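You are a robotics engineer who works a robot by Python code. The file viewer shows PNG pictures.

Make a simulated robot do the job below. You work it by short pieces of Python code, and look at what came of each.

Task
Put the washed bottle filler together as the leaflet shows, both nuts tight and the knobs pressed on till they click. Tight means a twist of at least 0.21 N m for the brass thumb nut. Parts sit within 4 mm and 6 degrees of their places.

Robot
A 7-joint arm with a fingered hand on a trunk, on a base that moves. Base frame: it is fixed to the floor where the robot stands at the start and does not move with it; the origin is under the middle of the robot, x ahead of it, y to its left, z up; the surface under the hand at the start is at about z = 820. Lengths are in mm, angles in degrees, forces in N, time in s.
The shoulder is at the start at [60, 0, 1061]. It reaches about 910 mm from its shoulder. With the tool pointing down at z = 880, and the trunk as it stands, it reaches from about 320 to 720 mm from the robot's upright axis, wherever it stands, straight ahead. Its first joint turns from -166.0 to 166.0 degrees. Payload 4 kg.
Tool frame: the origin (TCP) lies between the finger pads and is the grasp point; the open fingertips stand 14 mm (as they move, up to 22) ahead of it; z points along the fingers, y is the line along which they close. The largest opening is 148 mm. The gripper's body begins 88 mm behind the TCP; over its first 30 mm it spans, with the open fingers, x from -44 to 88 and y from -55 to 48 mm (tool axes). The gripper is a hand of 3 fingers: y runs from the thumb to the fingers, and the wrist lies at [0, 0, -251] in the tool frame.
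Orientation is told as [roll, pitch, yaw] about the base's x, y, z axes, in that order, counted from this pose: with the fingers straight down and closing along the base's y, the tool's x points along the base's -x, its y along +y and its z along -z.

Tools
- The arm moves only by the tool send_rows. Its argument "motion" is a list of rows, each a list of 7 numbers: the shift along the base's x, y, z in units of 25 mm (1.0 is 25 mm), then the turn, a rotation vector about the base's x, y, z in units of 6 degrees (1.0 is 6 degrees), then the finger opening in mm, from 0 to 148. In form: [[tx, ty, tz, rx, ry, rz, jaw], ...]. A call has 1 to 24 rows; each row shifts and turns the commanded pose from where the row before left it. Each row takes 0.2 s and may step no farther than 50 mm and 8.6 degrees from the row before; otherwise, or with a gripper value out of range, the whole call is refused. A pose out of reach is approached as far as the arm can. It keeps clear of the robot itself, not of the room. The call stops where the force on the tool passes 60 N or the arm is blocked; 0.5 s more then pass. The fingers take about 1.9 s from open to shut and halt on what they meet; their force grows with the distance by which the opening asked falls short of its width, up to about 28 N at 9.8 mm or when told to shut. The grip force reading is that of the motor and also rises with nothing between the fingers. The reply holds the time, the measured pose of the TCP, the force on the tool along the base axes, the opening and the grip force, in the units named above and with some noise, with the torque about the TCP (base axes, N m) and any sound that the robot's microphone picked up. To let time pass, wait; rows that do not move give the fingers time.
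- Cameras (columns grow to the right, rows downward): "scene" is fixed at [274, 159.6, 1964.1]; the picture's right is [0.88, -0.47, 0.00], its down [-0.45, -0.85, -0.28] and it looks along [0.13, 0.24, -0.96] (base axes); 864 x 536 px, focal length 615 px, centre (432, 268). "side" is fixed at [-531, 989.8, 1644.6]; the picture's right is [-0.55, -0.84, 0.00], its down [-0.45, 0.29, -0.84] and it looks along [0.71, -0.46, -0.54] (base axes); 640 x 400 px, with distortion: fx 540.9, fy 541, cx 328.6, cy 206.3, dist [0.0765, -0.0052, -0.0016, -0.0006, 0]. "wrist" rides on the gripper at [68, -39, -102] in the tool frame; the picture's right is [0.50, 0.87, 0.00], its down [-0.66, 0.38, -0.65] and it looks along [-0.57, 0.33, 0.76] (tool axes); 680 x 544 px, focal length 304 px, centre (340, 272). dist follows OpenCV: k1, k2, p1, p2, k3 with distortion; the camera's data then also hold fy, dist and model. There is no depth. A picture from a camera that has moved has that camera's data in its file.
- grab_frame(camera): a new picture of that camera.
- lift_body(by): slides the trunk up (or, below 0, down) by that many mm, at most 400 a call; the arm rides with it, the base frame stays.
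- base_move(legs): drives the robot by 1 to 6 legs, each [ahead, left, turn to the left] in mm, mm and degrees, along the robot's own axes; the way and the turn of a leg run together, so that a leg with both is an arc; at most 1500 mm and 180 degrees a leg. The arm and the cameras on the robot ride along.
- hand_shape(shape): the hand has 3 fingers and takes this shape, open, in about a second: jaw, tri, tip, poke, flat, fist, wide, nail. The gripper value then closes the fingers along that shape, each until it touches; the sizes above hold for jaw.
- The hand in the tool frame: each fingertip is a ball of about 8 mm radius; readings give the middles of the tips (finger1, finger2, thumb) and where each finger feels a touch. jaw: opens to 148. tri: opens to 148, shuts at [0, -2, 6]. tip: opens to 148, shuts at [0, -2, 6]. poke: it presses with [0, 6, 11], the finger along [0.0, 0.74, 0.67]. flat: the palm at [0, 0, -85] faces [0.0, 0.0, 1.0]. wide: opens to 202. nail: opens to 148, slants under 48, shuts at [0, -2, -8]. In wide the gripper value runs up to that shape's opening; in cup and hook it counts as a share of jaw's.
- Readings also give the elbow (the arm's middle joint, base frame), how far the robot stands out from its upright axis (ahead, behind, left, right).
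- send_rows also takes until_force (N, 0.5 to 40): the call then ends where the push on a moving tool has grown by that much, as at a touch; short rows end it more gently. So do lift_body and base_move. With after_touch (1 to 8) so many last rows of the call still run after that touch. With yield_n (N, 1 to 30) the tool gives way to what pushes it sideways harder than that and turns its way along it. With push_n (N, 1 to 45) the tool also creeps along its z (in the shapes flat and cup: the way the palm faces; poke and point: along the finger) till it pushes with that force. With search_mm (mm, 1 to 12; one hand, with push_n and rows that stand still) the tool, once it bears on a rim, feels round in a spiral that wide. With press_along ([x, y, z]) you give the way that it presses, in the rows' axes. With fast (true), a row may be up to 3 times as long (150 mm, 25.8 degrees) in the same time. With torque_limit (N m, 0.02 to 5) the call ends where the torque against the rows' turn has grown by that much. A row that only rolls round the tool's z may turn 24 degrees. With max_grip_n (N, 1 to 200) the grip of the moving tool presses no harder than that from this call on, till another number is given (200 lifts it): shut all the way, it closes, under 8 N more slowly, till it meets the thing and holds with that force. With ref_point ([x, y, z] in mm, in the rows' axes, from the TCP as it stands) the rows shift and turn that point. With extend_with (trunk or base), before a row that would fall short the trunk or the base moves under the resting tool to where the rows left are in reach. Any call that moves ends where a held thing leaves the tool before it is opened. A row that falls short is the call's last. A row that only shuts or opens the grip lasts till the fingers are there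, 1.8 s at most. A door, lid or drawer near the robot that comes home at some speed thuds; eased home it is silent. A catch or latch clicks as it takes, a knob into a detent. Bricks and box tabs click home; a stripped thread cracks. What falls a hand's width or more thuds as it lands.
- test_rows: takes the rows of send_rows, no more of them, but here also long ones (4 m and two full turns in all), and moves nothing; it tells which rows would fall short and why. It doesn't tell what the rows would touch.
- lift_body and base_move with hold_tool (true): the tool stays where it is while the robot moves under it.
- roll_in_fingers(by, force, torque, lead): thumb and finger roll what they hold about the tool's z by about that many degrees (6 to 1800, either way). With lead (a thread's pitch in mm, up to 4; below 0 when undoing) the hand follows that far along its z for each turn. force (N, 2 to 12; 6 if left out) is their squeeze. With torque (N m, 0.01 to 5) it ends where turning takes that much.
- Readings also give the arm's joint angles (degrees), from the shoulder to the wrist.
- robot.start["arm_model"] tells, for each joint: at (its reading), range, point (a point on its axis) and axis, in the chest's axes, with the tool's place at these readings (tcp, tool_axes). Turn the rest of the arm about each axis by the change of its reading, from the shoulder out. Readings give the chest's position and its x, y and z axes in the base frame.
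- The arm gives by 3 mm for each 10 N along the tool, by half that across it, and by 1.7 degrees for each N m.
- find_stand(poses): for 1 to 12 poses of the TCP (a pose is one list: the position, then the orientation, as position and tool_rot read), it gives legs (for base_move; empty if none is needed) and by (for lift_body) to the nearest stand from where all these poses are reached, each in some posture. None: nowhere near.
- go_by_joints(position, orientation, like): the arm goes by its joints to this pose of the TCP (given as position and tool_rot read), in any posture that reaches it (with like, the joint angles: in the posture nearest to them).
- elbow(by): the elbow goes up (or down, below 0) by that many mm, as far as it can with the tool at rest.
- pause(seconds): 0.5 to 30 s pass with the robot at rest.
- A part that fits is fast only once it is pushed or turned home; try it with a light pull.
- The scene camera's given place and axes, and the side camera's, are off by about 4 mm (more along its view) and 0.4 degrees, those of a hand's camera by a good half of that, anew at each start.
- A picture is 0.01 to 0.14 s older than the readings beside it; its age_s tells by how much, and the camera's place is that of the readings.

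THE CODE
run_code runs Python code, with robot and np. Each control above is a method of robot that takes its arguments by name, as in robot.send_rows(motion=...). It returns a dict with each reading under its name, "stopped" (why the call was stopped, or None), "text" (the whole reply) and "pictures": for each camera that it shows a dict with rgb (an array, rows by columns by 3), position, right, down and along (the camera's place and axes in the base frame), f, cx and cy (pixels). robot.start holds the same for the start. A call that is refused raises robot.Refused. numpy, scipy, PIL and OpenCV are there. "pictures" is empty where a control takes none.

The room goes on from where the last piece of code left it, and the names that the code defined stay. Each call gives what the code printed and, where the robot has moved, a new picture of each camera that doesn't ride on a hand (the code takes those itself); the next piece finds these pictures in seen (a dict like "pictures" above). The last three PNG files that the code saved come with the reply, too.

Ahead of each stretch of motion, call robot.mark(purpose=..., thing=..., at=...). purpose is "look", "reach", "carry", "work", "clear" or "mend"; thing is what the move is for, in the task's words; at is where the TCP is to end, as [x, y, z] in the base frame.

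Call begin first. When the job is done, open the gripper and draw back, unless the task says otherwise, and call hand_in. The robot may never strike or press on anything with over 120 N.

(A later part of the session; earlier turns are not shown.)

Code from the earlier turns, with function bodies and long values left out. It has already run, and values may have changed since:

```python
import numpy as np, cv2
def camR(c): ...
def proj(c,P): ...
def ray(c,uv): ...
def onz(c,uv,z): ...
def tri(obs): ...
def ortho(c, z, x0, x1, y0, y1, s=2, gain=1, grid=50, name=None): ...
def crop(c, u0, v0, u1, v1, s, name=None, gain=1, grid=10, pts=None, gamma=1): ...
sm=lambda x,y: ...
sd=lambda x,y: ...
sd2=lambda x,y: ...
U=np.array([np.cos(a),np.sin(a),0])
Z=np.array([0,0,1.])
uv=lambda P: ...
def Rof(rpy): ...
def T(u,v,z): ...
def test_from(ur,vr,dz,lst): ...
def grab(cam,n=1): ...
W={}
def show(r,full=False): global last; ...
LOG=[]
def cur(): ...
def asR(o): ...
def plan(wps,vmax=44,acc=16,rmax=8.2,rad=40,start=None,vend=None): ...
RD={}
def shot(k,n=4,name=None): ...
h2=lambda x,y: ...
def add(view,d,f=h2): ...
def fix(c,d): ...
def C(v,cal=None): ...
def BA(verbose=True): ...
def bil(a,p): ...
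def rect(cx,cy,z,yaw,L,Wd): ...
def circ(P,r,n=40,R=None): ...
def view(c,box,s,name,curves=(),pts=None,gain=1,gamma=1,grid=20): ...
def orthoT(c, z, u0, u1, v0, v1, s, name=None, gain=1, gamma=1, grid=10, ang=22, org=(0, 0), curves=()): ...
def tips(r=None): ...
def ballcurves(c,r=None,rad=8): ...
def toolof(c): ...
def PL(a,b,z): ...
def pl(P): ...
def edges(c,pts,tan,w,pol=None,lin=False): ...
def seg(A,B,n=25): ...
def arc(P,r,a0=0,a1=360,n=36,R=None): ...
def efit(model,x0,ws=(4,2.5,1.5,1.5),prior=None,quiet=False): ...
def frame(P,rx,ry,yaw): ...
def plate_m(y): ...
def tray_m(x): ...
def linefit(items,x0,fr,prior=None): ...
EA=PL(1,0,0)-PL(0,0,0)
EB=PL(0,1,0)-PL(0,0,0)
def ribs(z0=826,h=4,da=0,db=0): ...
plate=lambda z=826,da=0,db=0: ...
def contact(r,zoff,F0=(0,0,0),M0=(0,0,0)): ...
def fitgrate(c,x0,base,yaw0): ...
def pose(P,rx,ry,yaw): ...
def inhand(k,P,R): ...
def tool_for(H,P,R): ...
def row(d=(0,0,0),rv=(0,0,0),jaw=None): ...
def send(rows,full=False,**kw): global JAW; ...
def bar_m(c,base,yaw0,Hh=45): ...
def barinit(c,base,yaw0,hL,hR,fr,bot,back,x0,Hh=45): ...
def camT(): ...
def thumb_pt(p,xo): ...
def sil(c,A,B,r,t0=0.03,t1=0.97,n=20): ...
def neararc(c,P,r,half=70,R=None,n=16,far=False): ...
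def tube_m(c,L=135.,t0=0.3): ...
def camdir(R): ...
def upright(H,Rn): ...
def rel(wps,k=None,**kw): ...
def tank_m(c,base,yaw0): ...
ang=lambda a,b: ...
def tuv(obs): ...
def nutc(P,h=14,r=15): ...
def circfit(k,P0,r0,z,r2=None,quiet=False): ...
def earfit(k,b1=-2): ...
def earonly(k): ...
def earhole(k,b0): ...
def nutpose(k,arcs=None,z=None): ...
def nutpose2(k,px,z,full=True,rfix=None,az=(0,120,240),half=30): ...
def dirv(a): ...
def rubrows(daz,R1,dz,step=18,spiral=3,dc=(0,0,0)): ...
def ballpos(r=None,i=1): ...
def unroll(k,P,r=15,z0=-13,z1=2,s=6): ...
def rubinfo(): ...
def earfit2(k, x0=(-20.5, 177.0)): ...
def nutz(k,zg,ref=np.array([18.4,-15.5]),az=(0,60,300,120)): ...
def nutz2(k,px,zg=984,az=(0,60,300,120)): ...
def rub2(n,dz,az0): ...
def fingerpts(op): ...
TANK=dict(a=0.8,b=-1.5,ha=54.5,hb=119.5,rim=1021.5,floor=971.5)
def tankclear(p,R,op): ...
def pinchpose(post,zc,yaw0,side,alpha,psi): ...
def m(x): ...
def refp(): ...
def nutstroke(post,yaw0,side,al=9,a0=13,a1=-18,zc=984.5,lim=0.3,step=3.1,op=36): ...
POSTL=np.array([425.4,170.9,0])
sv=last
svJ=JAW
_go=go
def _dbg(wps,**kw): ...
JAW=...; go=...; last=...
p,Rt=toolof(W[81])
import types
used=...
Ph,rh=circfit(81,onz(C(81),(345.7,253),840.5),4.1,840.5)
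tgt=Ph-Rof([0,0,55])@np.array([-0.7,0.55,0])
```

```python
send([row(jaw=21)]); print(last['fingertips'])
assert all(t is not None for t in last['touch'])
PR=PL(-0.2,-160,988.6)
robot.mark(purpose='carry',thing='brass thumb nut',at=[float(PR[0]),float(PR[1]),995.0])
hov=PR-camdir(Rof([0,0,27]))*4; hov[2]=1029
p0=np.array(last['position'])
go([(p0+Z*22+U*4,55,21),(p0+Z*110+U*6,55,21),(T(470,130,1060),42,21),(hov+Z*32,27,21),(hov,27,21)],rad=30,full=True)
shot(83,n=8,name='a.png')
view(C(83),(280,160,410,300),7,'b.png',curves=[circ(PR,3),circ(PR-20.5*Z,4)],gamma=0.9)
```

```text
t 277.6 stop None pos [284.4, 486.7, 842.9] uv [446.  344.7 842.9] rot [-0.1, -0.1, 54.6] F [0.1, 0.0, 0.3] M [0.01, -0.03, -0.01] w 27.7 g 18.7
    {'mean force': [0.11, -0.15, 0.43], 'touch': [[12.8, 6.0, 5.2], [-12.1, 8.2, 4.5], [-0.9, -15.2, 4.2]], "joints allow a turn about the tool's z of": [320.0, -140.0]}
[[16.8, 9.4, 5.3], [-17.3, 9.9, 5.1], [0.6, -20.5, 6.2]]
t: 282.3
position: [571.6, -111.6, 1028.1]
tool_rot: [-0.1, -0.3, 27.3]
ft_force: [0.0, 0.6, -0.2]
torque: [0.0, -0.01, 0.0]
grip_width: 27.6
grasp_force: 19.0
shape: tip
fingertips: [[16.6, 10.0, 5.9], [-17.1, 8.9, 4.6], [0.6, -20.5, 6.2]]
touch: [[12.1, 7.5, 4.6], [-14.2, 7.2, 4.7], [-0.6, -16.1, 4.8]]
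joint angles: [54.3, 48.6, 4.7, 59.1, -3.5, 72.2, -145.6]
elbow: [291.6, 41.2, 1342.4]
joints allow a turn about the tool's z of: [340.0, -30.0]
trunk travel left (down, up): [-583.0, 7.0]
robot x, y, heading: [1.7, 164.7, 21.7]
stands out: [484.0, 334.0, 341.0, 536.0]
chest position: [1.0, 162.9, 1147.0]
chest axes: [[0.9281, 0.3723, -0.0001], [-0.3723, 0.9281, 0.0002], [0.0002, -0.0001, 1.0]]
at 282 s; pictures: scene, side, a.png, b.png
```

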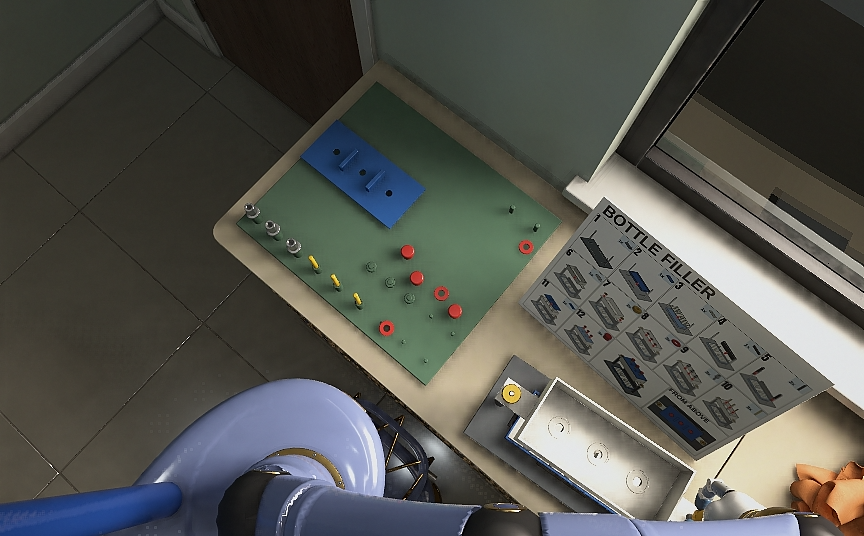

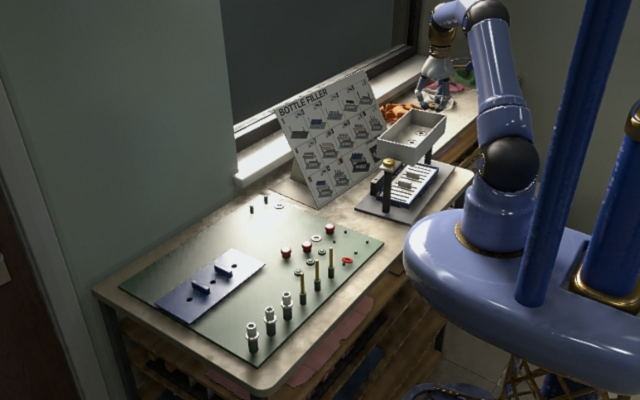

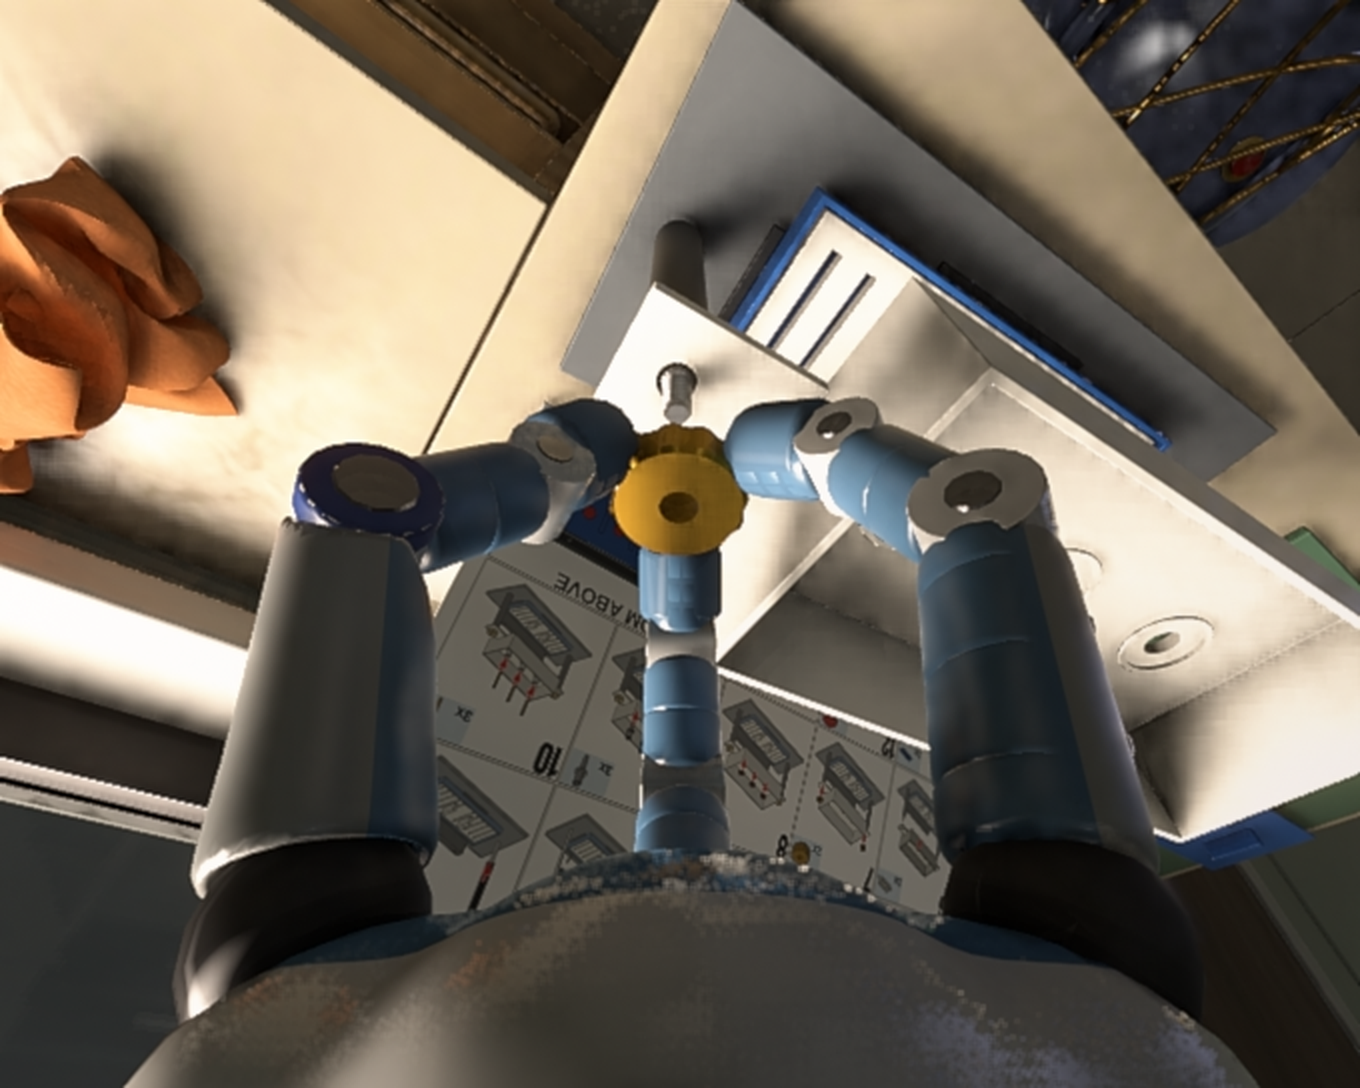

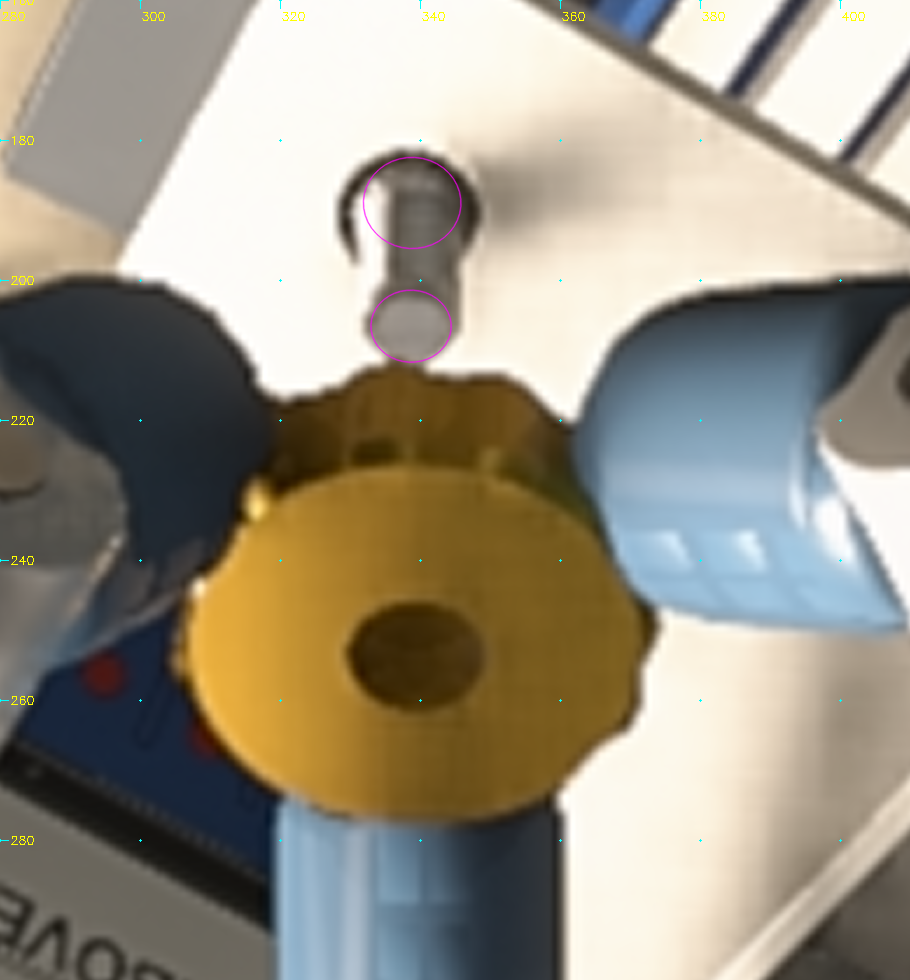

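```python
c=C(83); p,Rt=toolof(W[83])
for dz in (1.5,3,4.5):
    Pn,rn=circfit(83,onz(c,(339.4,253.7),p[2]-dz),4.15,p[2]-dz,quiet=True); print(dz,np.round(Rt.T@(Pn-p),2),round(rn,3))
P,x=nutpose2(83,(339.4,252),p[2]-3,az=(0,240,180),half=25)
Pn,rn=circfit(83,onz(c,(339.4,253.7),p[2]-2.6),4.15,p[2]-2.6); NH=Rt.T@(Pn-p)
Pp=onz(c,(338.6,206.6),988.6); print('post',pl(Pp))
def earhole(k,b0):
    c=C(k)
    def m2(y): return [neararc(c,PL(y[0],y[1],968.3),y[2],half=95)]
    return efit(m2,[b0[0],b0[1],5.9],ws=(3,2,1.5),prior=None)
e0=earhole(83,pl(onz(c,(338.4,191),968.3))); POFF=pl(Pp)[:2]-e0[:2]; print('post rel. ear hole',POFF)
d=Pp-Pn; d[2]=0; t1=p+d; t1[2]=1012
rel([(t1,27,21)],83,vmax=8,acc=5)
shot(84,n=8); e1=earhole(84,e0); p,Rt=toolof(W[84])
print('post',e1[:2]+POFF,'nut',pl(p+Rt@NH))
view(C(84),(280,160,410,300),7,'b.png',curves=[circ(PL(e1[0],e1[1],968.3),e1[2])],gamma=0.9)
```

```text
1.5 [-0.32 -1.2   1.5 ] 4.196
3 [-1.32 -0.63  3.  ] 4.257
4.5 [-2.31 -0.06  4.51] 4.318
fit [ 572.53 -111.98   -4.01    1.53   14.92] inl 27/42 med 0.19
83 pl [   2.08 -158.59 1026.03] tool [-1.72 -0.85  3.  ] r 14.92
fit [ 571.9  -112.23    4.24] inl 36/36 med 0.06
post [-2.0000e-01 -1.6007e+02  9.8860e+02]
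fit [   0.96 -159.67    5.82] inl 16/16 med 0.05
post rel. ear hole [-1.16433696 -0.4036711 ]
t 283.5 stop None pos [571.9, -114.2, 1013.0] uv [ 487.5 -320.1 1013. ] rot [0.0, -0.4, 26.8] F [0.4, -0.3, 0.1] M [0.02, 0.0, -0.02] w 27.6 g 17.6
    {'touch': [[11.8, 6.2, 4.8], [-13.0, 8.0, 4.9], [-1.2, -14.4, 4.8]], "joints allow a turn about the tool's z of": [340.0, -30.0]}
fit [   1.55 -160.25    5.81] inl 16/16 med 0.01
post [   0.38946663 -160.6565679 ] nut [   1.24 -161.82 1010.77]
at 284 s; pictures: scene, side, b.png
```

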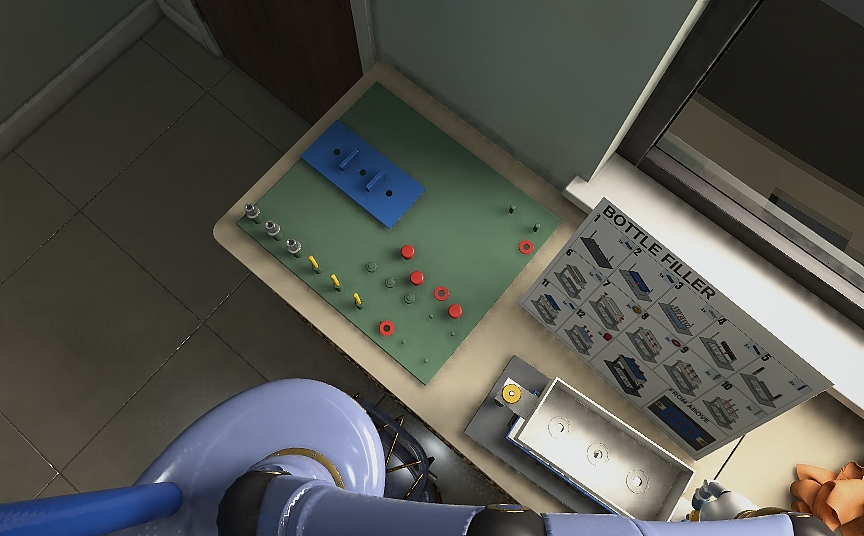

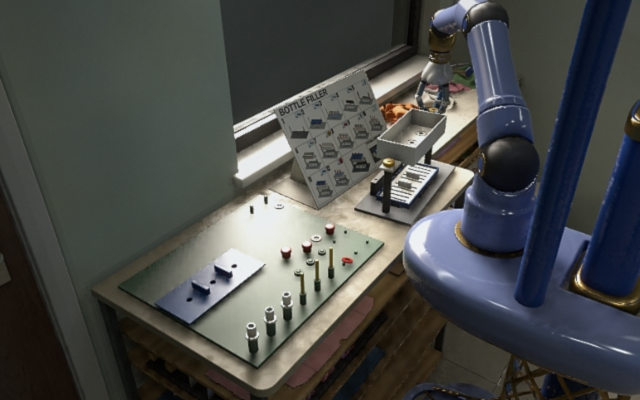

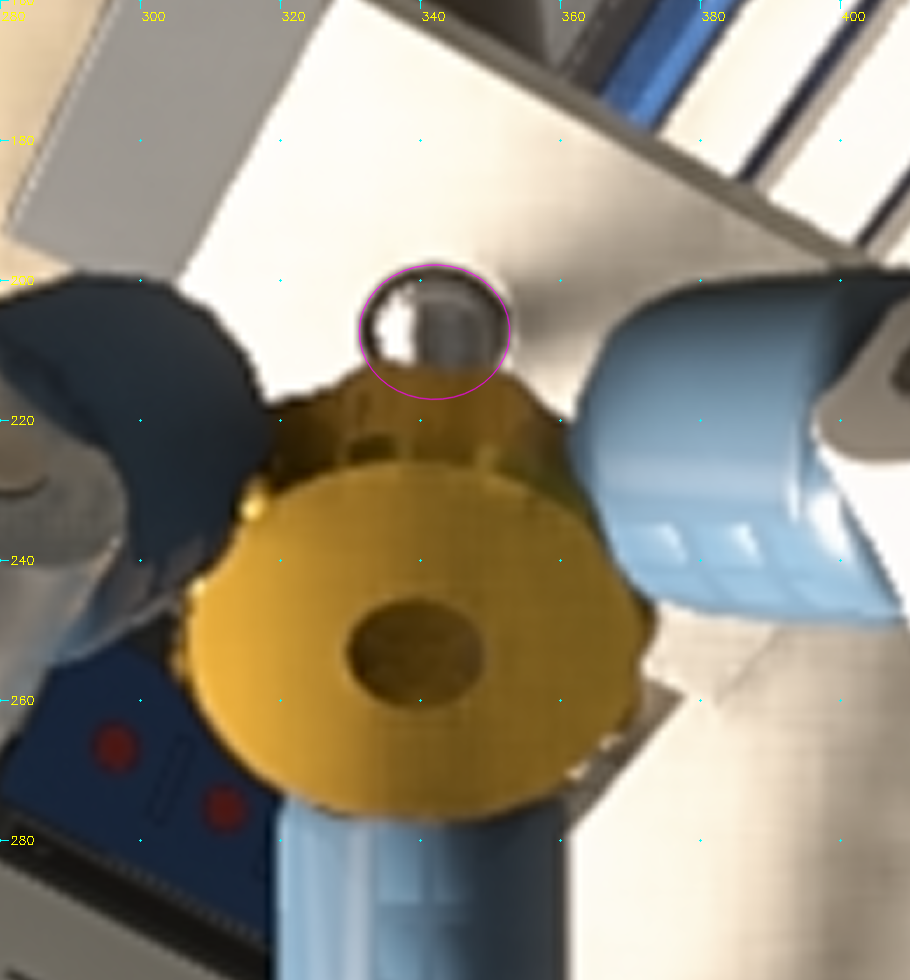

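```python
send([row(-0.3*EA+1.45*EB-Z*1.0),row((0,0,-2))]+[row((0,0,-2.5))]*9,until_force=3,full=True)
shot(85,n=8)
view(C(85),(280,160,410,300),7,'b.png',gamma=0.9)
```

```text
t: 286.2
position: [571.5, -112.4, 992.5]
tool_rot: [0.0, -0.3, 26.8]
ft_force: [0.6, 0.6, -0.5]
torque: [-0.03, 0.0, 0.02]
grip_width: 27.6
grasp_force: 18.0
shape: tip
fingertips: [[15.5, 9.0, 5.4], [-16.5, 11.0, 5.9], [0.6, -20.5, 6.2]]
touch: [[12.4, 6.0, 5.5], [-12.3, 7.8, 5.9], [-1.5, -14.3, 5.5]]
joint angles: [54.5, 50.6, 4.6, 61.9, -3.7, 67.4, -145.1]
elbow: [296.6, 34.6, 1331.3]
joints allow a turn about the tool's z of: [340.0, -40.0]
trunk travel left (down, up): [-582.0, 8.0]
robot x, y, heading: [1.7, 164.7, 21.7]
stands out: [484.0, 334.0, 341.0, 537.0]
chest position: [1.0, 162.9, 1146.9]
chest axes: [[0.9281, 0.3722, -0.0002], [-0.3722, 0.9281, 0.0001], [0.0002, -0.0001, 1.0]]
stopped in row 11: the force on the tool changed by as much as was asked; the commanded pose now lies on the row's line, as far along as the tool got
at 286 s; pictures: scene, side, b.png
```

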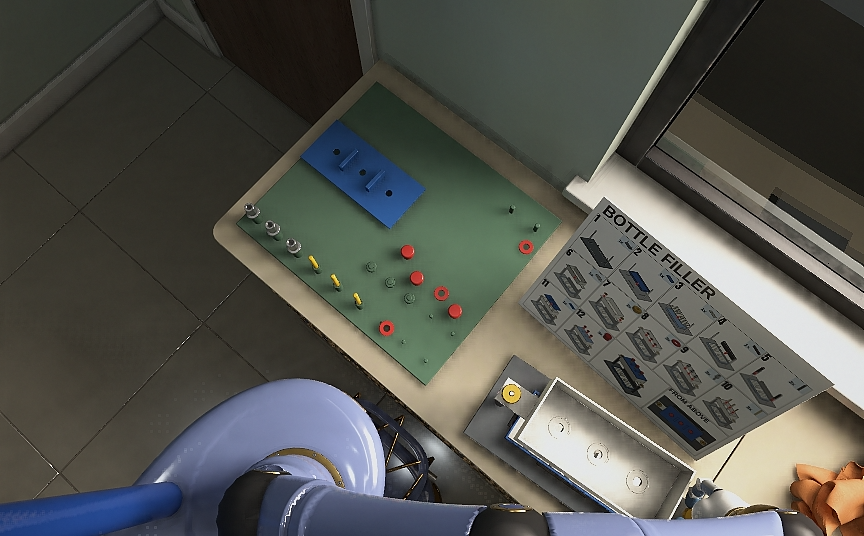

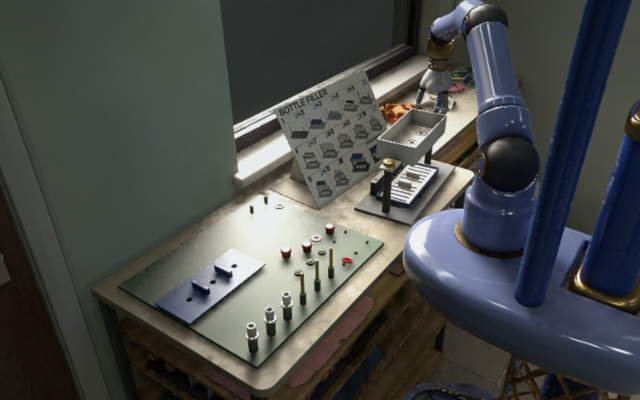

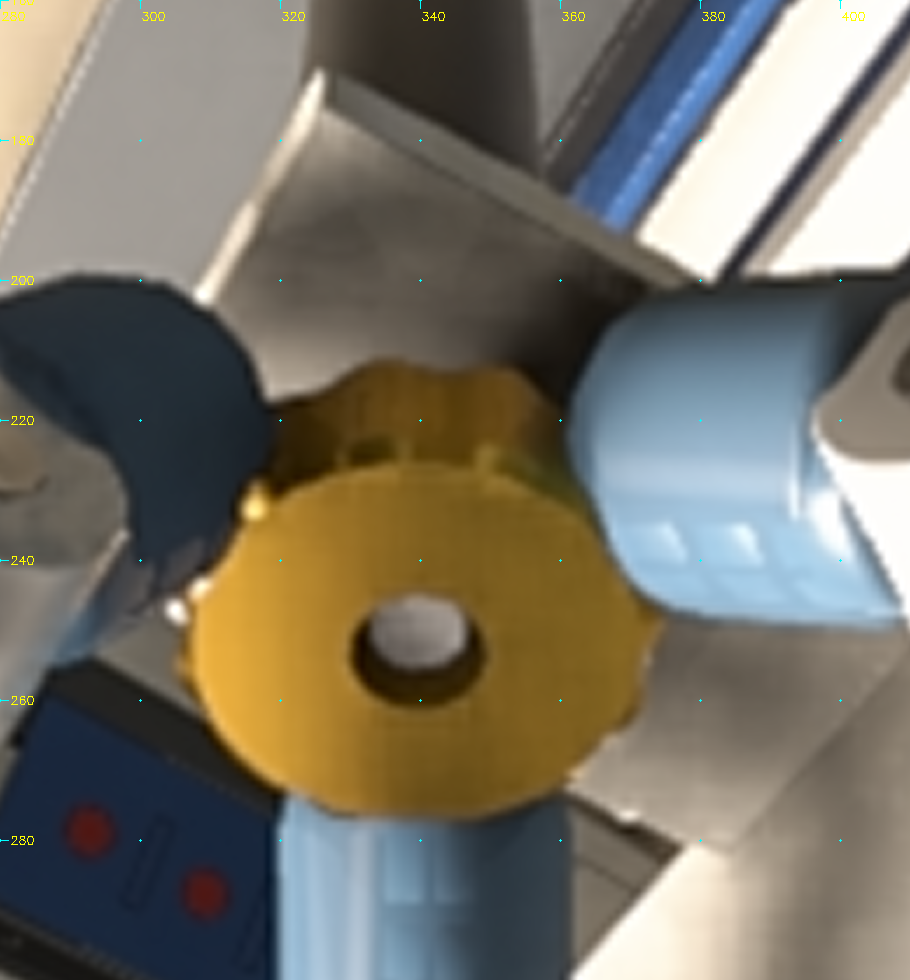

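```python
POSTR=np.array([572.1,-113.6,0]); yaw=37; fdir=dirv(yaw+30)
tg=POSTR+29*fdir-65.5*fdir; tg[2]=1013
robot.mark(purpose='work',thing='brass thumb nut',at=[float(tg[0]),float(tg[1]),989.0])
send([row(jaw=37)])
p0=np.array(last['position'])
go([(p0+Z*19,27,37),(tg,37,116)],vmax=12,acc=6,rad=8)
send([row(jaw=116)],full=True)
shot(86,n=8)
px=np.ravel(proj(C(86),np.r_[POSTR[:2],989.8]))
P86,x=nutpose2(86,px,989.8,az=(0,60,120,240,300),half=28)
view(C(86),(280,225,400,355),7,'b.png',gamma=0.9,curves=[circ(P86,14.1)])
b=ballpos()-POSTR; print(b,np.hypot(*b[:2]),np.degrees(np.arctan2(b[1],b[0])))
```

```text
t 287.7 stop None pos [571.3, -112.4, 990.9] uv [ 487.6 -318.2  990.9] rot [0.0, -0.4, 26.8] F [0.4, 0.4, -0.1] M [-0.02, 0.01, -0.02] w 36.6 g 0.0
    {'mean force': [0.44, 0.15, 0.33], "joints allow a turn about the tool's z of": [340.0, -40.0]}
t 289.6 stop None pos [558.1, -148.5, 1013.4] uv [ 461.8 -346.8 1013.4] rot [0.0, 0.3, 36.7] F [0.0, -0.1, -0.7] M [-0.01, -0.01, 0.01] w 99.5 g 0.1
    {"joints allow a turn about the tool's z of": [360.0, -20.0]}
t: 290.3
position: [558.1, -148.6, 1013.4]
tool_rot: [0.0, 0.3, 36.7]
ft_force: [0.0, 1.1, -0.2]
mean force: [-0.33, 0.02, 0.09]
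torque: [-0.02, -0.02, 0.01]
grip_width: 113.5
grasp_force: 0.1
shape: tip
fingertips: [[57.1, 32.9, 6.4], [-57.2, 33.4, 5.9], [0.3, -65.2, 6.9]]
joint angles: [58.5, 51.4, 6.5, 56.8, -5.5, 72.2, -157.7]
elbow: [289.2, 19.2, 1330.0]
joints allow a turn about the tool's z of: [360.0, -20.0]
trunk travel left (down, up): [-582.0, 8.0]
robot x, y, heading: [1.7, 164.7, 21.7]
stands out: [467.0, 334.0, 341.0, 581.0]
chest position: [0.9, 162.9, 1147.0]
chest axes: [[0.9281, 0.3723, -0.0001], [-0.3723, 0.9281, 0.0001], [0.0001, -0.0001, 1.0]]
fit [ 572.6  -112.88   -2.74   -5.53   14.65] inl 43/70 med 0.20
86 pl [   1.74 -159.42  989.8 ] tool [-32.59  19.94  25.44] r 14.65
[  11.87548968   25.94453439 1007.20058374] 28.533245868816 65.40519539257096
at 290 s; pictures: scene, side, b.png
```

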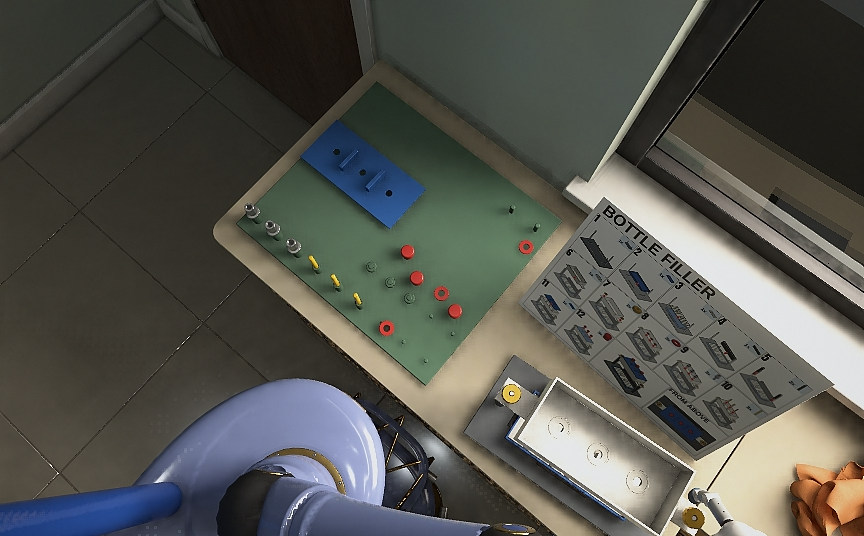

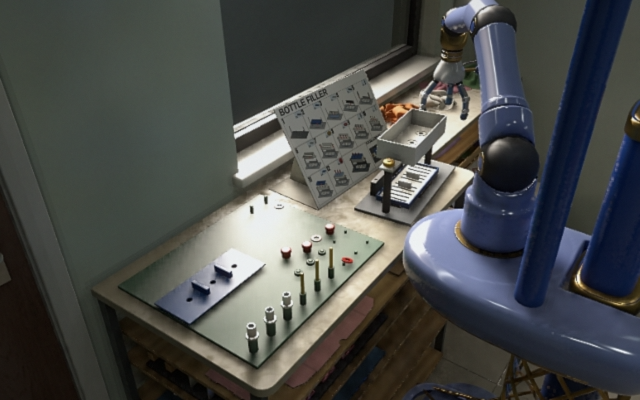

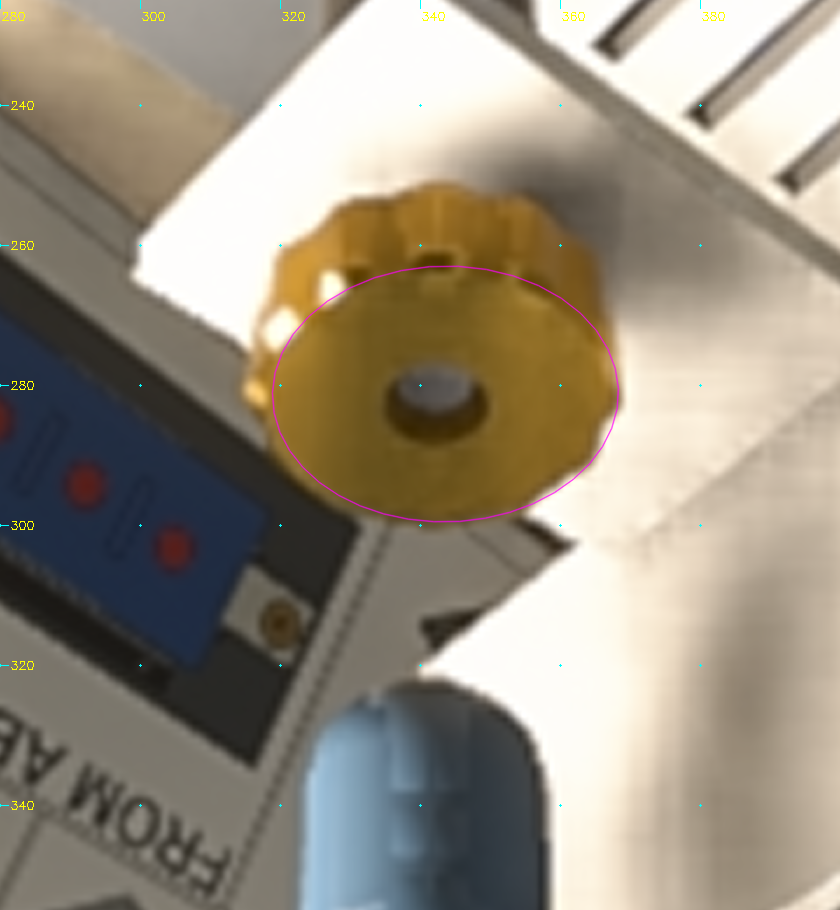

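```python
POSTL_=POSTL.copy(); POSTL=POSTR
RUB={'az':66.0,'R':28.6}
rows=[row((0,0,-7)),row((0,0,-9)),row((0,0,-6))]+rubrows(588,11.8,-1.2,step=28,spiral=3)
send(rows); rubinfo()
send(rubrows(492,11.8,-1.0,step=28,spiral=2)+[row(),row()]); rubinfo(); print(last['fingertips'])
grab('wrist',4); shot(87,n=8)
view(C(87),(280,265,400,385),7,'b.png',gamma=0.9)
```

```text
t 295.6 stop None pos [532.9, -180.2, 989.5] uv [ 426.6 -366.7  989.5] rot [0.0, 0.4, 37.2] F [-3.7, -2.5, 0.7] M [0.02, -0.02, 0.16] w 110.9 g 0.1
    {'touch': [None, [-59.0, 35.7, -2.4], None], "joints allow a turn about the tool's z of": [360.0, -20.0]}
ball R 23.9 az -162 z 983.8 cmd {'az': -522.0, 'R': 11.8} Fn 4.3 Ft -1.3
t 300.4 stop None pos [551.8, -159.3, 988.9] uv [ 451.9 -354.4  988.9] rot [0.1, 0.5, 37.8] F [-0.8, 6.8, -0.4] M [0.03, -0.01, 0.18] w 117.7 g 0.0
    {'mean force': [-2.07, 5.15, 0.1], 'touch': [None, [-56.4, 32.0, 5.2], None], "joints allow a turn about the tool's z of": [360.0, -20.0]}
ball R 20.8 az 68 z 983.2 cmd {'az': -1014.0, 'R': 11.8} Fn 4.0 Ft -3.9
[[57.1, 32.9, 6.4], [-62.1, 34.0, 5.2], [0.3, -65.2, 6.9]]
at 301 s; pictures: scene, side, b.png
```

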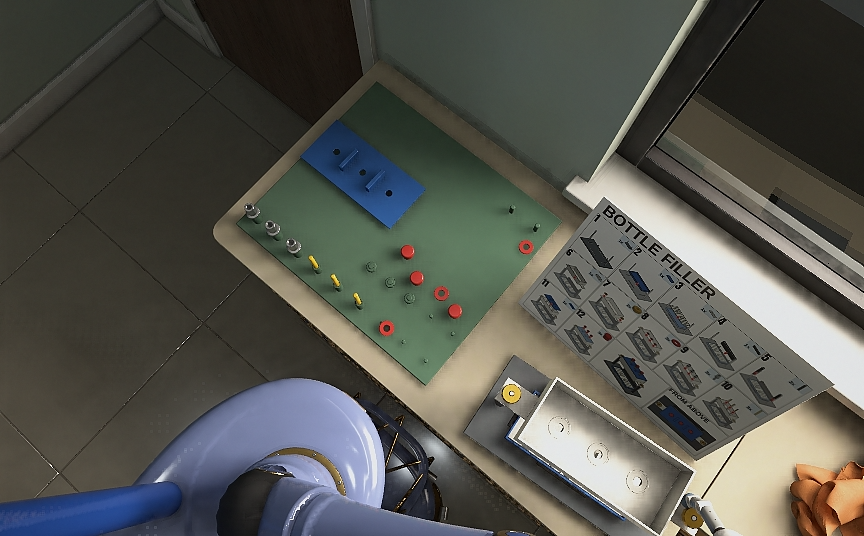

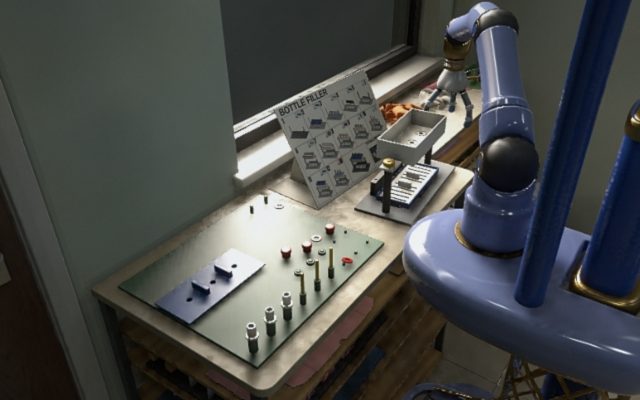

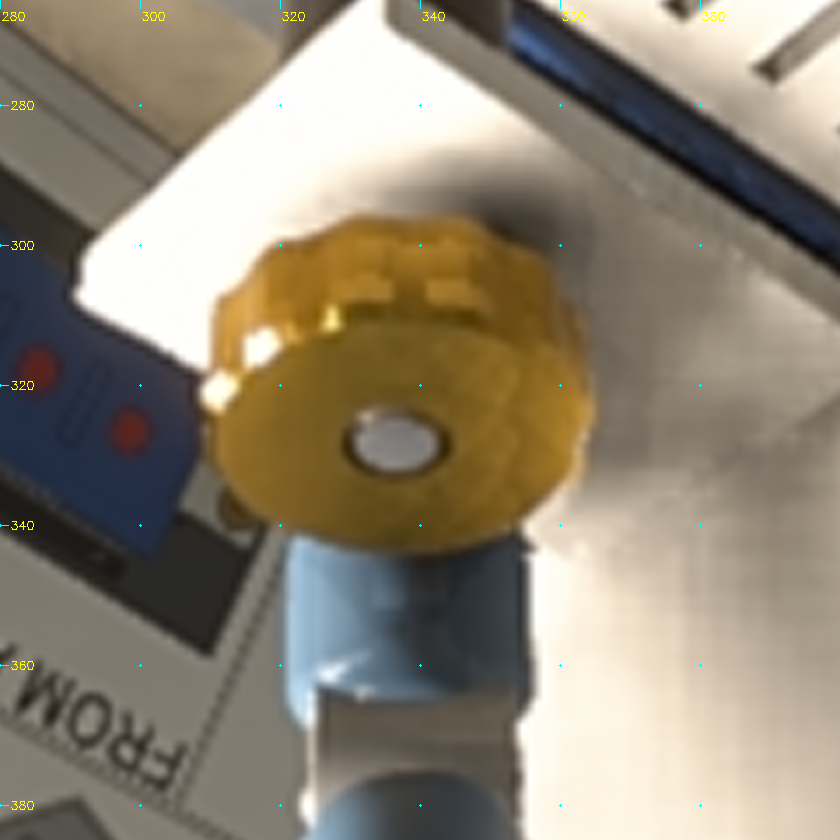

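```python
send(rubrows(648,9.3,-0.4,step=27,spiral=2)); rubinfo()
send(rubrows(432,9.3,0,step=27,spiral=2)+[row(),row()]); rubinfo(); print(last['fingertips'])
grab('wrist',4); shot(88,n=8)
view(C(88),(280,265,400,385),7,'b.png',gamma=0.9)
```

```text
t 305.9 stop None pos [539.0, -167.9, 987.6] uv [ 436.9 -357.6  987.6] rot [0.0, 0.5, 37.6] F [-2.0, 1.2, -0.1] M [0.0, 0.02, 0.21] w 117.4 g 0.0
    {'touch': [None, [-63.4, 37.5, 2.5], None], "joints allow a turn about the tool's z of": [360.0, -20.0]}
ball R 19.3 az 117 z 983.3 cmd {'az': -1662.0, 'R': 9.3} Fn 2.0 Ft -1.2
t 309.8 stop None pos [545.4, -179.9, 990.9] uv [ 438.3 -371.1  990.9] rot [-0.6, 0.5, 35.9] F [-2.3, -32.0, 3.9] M [0.15, -0.13, -0.54] w 103.1 g 0.1
    {'mean force': [-3.46, -30.02, 4.87], 'touch': [None, [-50.1, 29.0, 1.3], None], "joints allow a turn about the tool's z of": [360.0, -20.0]}
ball R 22.6 az -109 z 982.1 cmd {'az': -2094.0, 'R': 9.3} Fn 29.6 Ft -6.3
[[57.1, 32.9, 6.4], [-42.2, 25.0, 8.2], [0.3, -65.2, 6.9]]
at 316 s; pictures: scene, side, b.png
```

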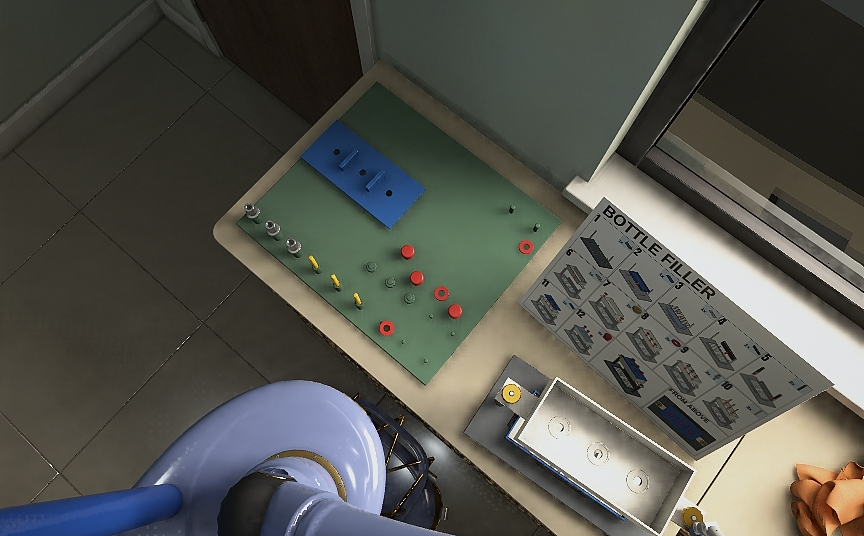

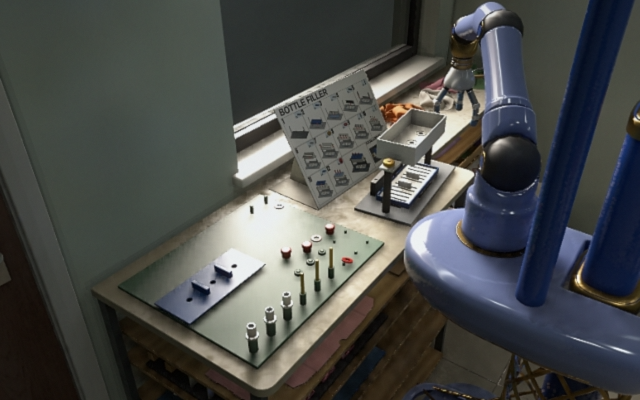

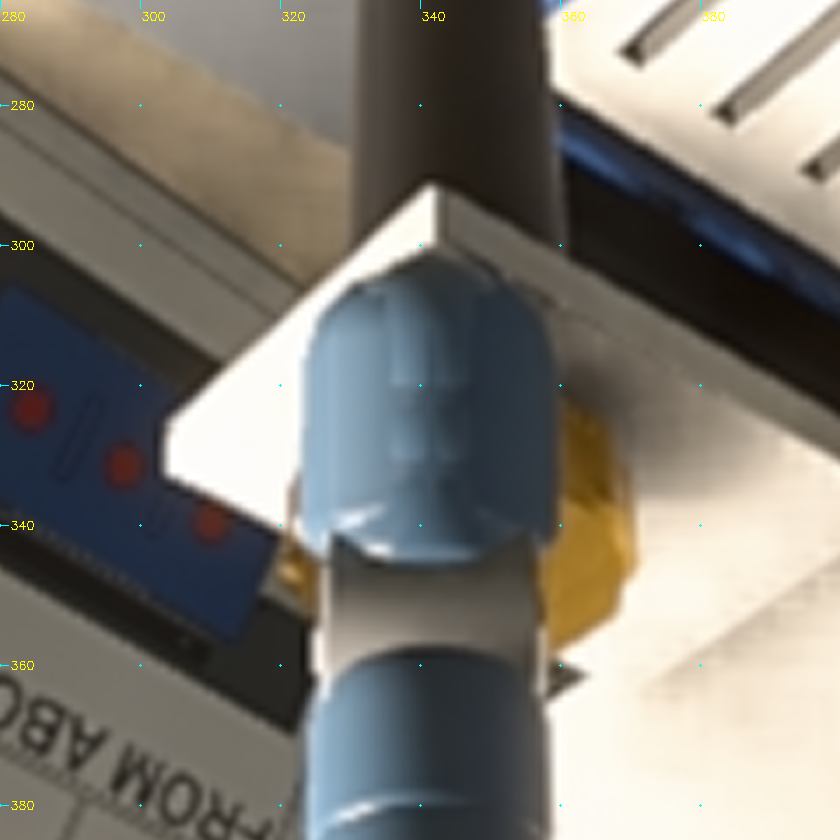

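```python
robot.mark(purpose='mend',thing='brass thumb nut',at=[float(v) for v in last['position']])
path=[(66,0),(248,12),(246,24),(225,28),(195,28),(165,28)]
prev=RUB['R']*dirv(RUB['az']); rows=[]
for a,R_ in path:
    q=R_*dirv(a); rows.append(row(q-prev)); prev=q
RUB={'az':165.0,'R':28.0}
send(rows+[row(),row()]); rubinfo(); print(last['fingertips'])
grab('wrist',2); shot(89,n=8)
px=np.ravel(proj(C(89),np.r_[POSTR[:2],986]))
view(C(89),(px[0]-60,px[1]-65,px[0]+60,px[1]+45),7,'b.png',gamma=0.9)
```

```text
t 318.5 stop None pos [519.0, -166.3, 988.6] uv [ 418.9 -348.6  988.6] rot [-0.2, 0.6, 37.1] F [-0.4, -0.7, -0.5] M [0.01, 0.03, -0.04] w 116.0 g 0.0
    {'mean force': [-0.14, 0.02, -0.13], "joints allow a turn about the tool's z of": [360.0, -30.0]}
ball R 28.1 az 165 z 981.9 cmd {'az': 165.0, 'R': 28.0} Fn 0.1 Ft -0.0
[[57.1, 32.9, 6.4], [-56.9, 32.2, 6.0], [0.3, -65.2, 6.9]]
at 318 s; pictures: scene, side, b.png
```

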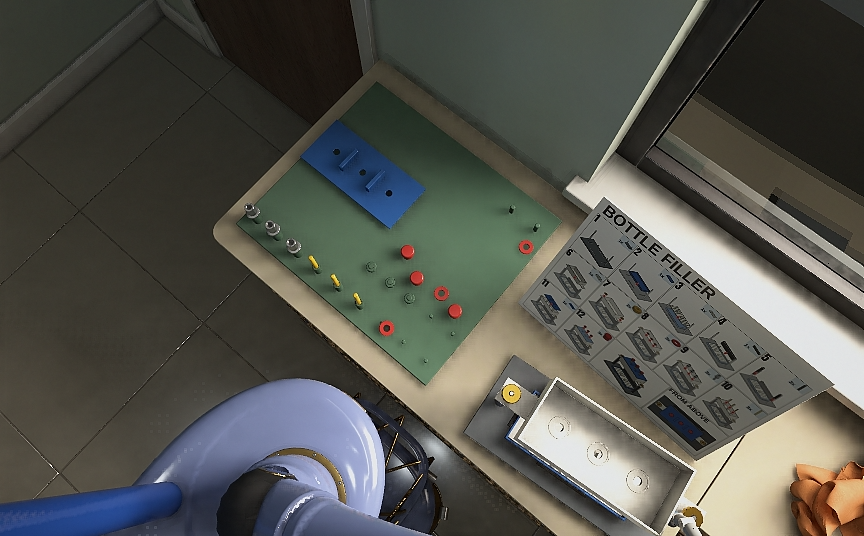

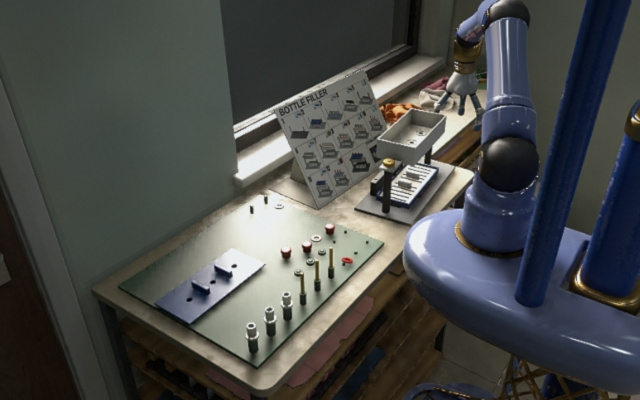

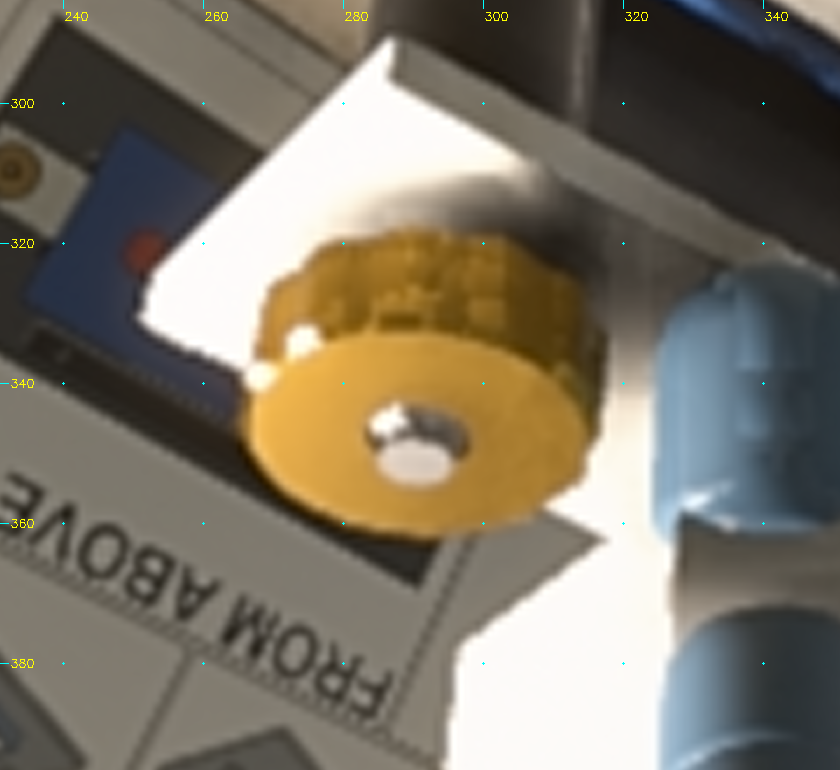

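```python
def protr(k,pface,ptip,z=985):
    c=C(k); P,x=nutpose2(k,pface,z,az=(0,60,120,180,240,300),half=28)
    Pt=onz(c,ptip,z); rr=Pt-np.array(c['position']); rr/=-rr[2]
    t=((P-Pt)[:2]@rr[:2])/(rr[:2]@rr[:2]); print(k,'protrusion',round(-t,2)); return P,-t
P,t=protr(89,(290.5,347),(290.2,351.3))
view(C(89),(260,325,320,370),14,'a.png',curves=[circ(P,14.1),circ(P+Z*t,3),circ(P,4.15)])
P,t=protr(77,(341,228),(340.9,231.8))
view(C(77),(305,200,375,255),12,'b.png',curves=[circ(P,14.1),circ(P+Z*t,3),circ(P,4.15)])
P,t=protr(70,(341.5,326.5),(341.5,331))
```

```text
fit [ 5.7189e+02 -1.1431e+02 -3.2000e-01 -8.9000e-01  1.3890e+01] inl 70/84 med 0.13
89 pl [ 4.5000e-01 -1.6037e+02  9.8500e+02] tool [-74.24   8.63   2.34] r 13.89
89 protrusion 2.25
fit [ 4.2491e+02  1.6987e+02 -4.9000e-01  2.6000e-01  1.4020e+01] inl 79/84 med 0.06
77 pl [ -1.49 159.56 985.  ] tool [ 2.11 -1.73 17.03] r 14.02
77 protrusion 1.83
fit [ 4.2399e+02  1.7050e+02  2.0000e-02 -1.5000e-01  1.4010e+01] inl 82/84 med 0.13
70 pl [ -2.03 160.54 985.  ] tool [-44.49  25.41   3.21] r 14.01
70 protrusion 2.33
at 318 s; pictures: a.png, b.png
```

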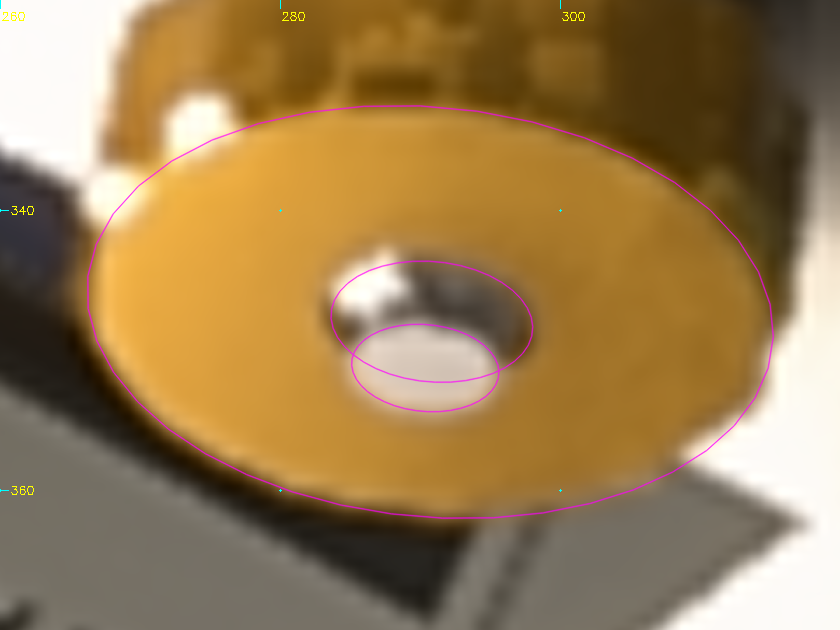

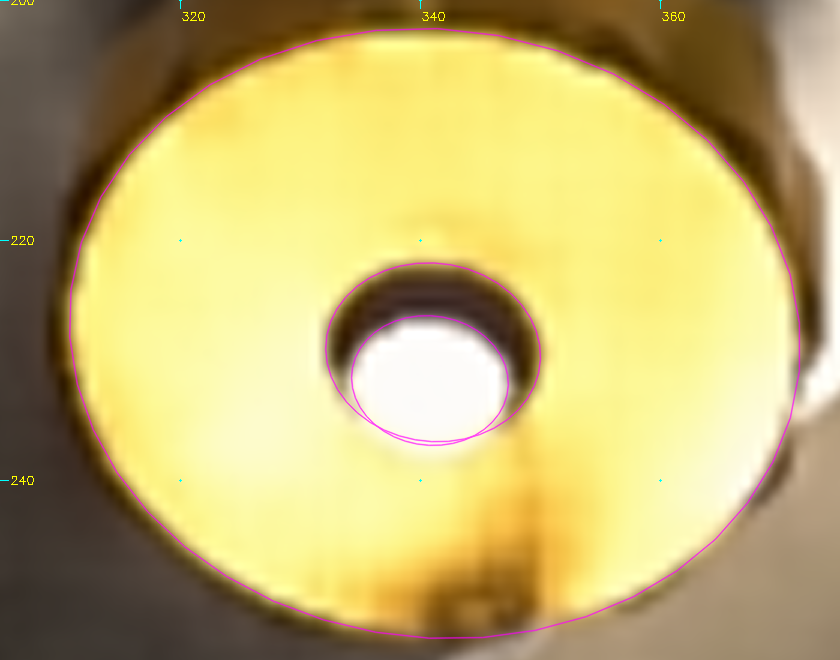

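```python
TANK['b']=-0.3
pS,RS=pinchpose(POSTR,985.8,27,-1,5.5,9)
print(tankclear(pS,RS,38),tankclear(*pinchpose(POSTR,985.8,27,-1,5.5,-13),27))
robot.mark(purpose='reach',thing='brass thumb nut',at=[float(v) for v in pS])
p0=np.array(last['position'])
pm=pS+Z*21-EB*16-EA*6
go([(p0+Z*21,37,116),(pm,RS,38)],vmax=10,acc=6,rad=8)
send([row(jaw=38)])
go([(pS+Z*14-EB*2,RS,38),(pS,RS,38)],vmax=8,acc=4,rad=6,full=True)
shot(90,n=6)
px=np.ravel(proj(C(90),np.r_[POSTR[:2],985]))
P,x=nutpose2(90,px,985,az=(0,120,240,180),half=25)
view(C(90),(270,170,420,310),6,'b.png',curves=[circ(P,14.1)])
```

```text
1.2898463514289507 0.7443144926796812
t 320.9 stop None pos [574.6, -129.8, 1011.8] uv [ 484.1 -335.6 1011.8] rot [5.5, -0.1, 36.0] F [-0.6, -0.4, -0.1] M [-0.01, 0.0, 0.0] w 41.4 g 0.0
    {"joints allow a turn about the tool's z of": [350.0, -20.0]}
t 321.3 stop None pos [574.9, -129.8, 1011.6] uv [ 484.4 -335.7 1011.6] rot [5.5, -0.1, 36.0] F [-1.2, -0.5, 0.5] M [0.0, 0.0, 0.02] w 36.7 g 0.1
    {'mean force': [-0.01, -0.12, -0.38], "joints allow a turn about the tool's z of": [350.0, -20.0]}
t: 322.7
position: [572.7, -114.2, 988.7]
tool_rot: [5.5, -0.1, 36.0]
ft_force: [0.1, 1.2, 0.6]
torque: [0.01, 0.03, -0.02]
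grip_width: 37.1
grasp_force: 0.1
shape: tip
fingertips: [[23.3, 14.1, 6.7], [-23.1, 13.6, 6.6], [-0.4, -27.3, 5.2]]
joint angles: [57.0, 56.8, 9.2, 51.2, -5.5, 77.5, -154.3]
elbow: [305.9, 20.3, 1302.5]
joints allow a turn about the tool's z of: [350.0, -20.0]
trunk travel left (down, up): [-582.0, 8.0]
robot x, y, heading: [1.7, 164.7, 21.7]
stands out: [487.0, 334.0, 341.0, 561.0]
chest position: [0.5, 164.9, 1147.7]
chest axes: [[0.9281, 0.3723, -0.0001], [-0.3723, 0.9281, 0.0001], [0.0002, -0.0001, 1.0]]
fit [ 5.7317e+02 -1.1467e+02 -1.5700e+00 -5.0000e-02  1.4110e+01] inl 42/56 med 0.20
90 pl [   1.42 -161.27  985.  ] tool [-1.66 -0.05  5.41] r 14.11
at 323 s; pictures: scene, side, b.png
```

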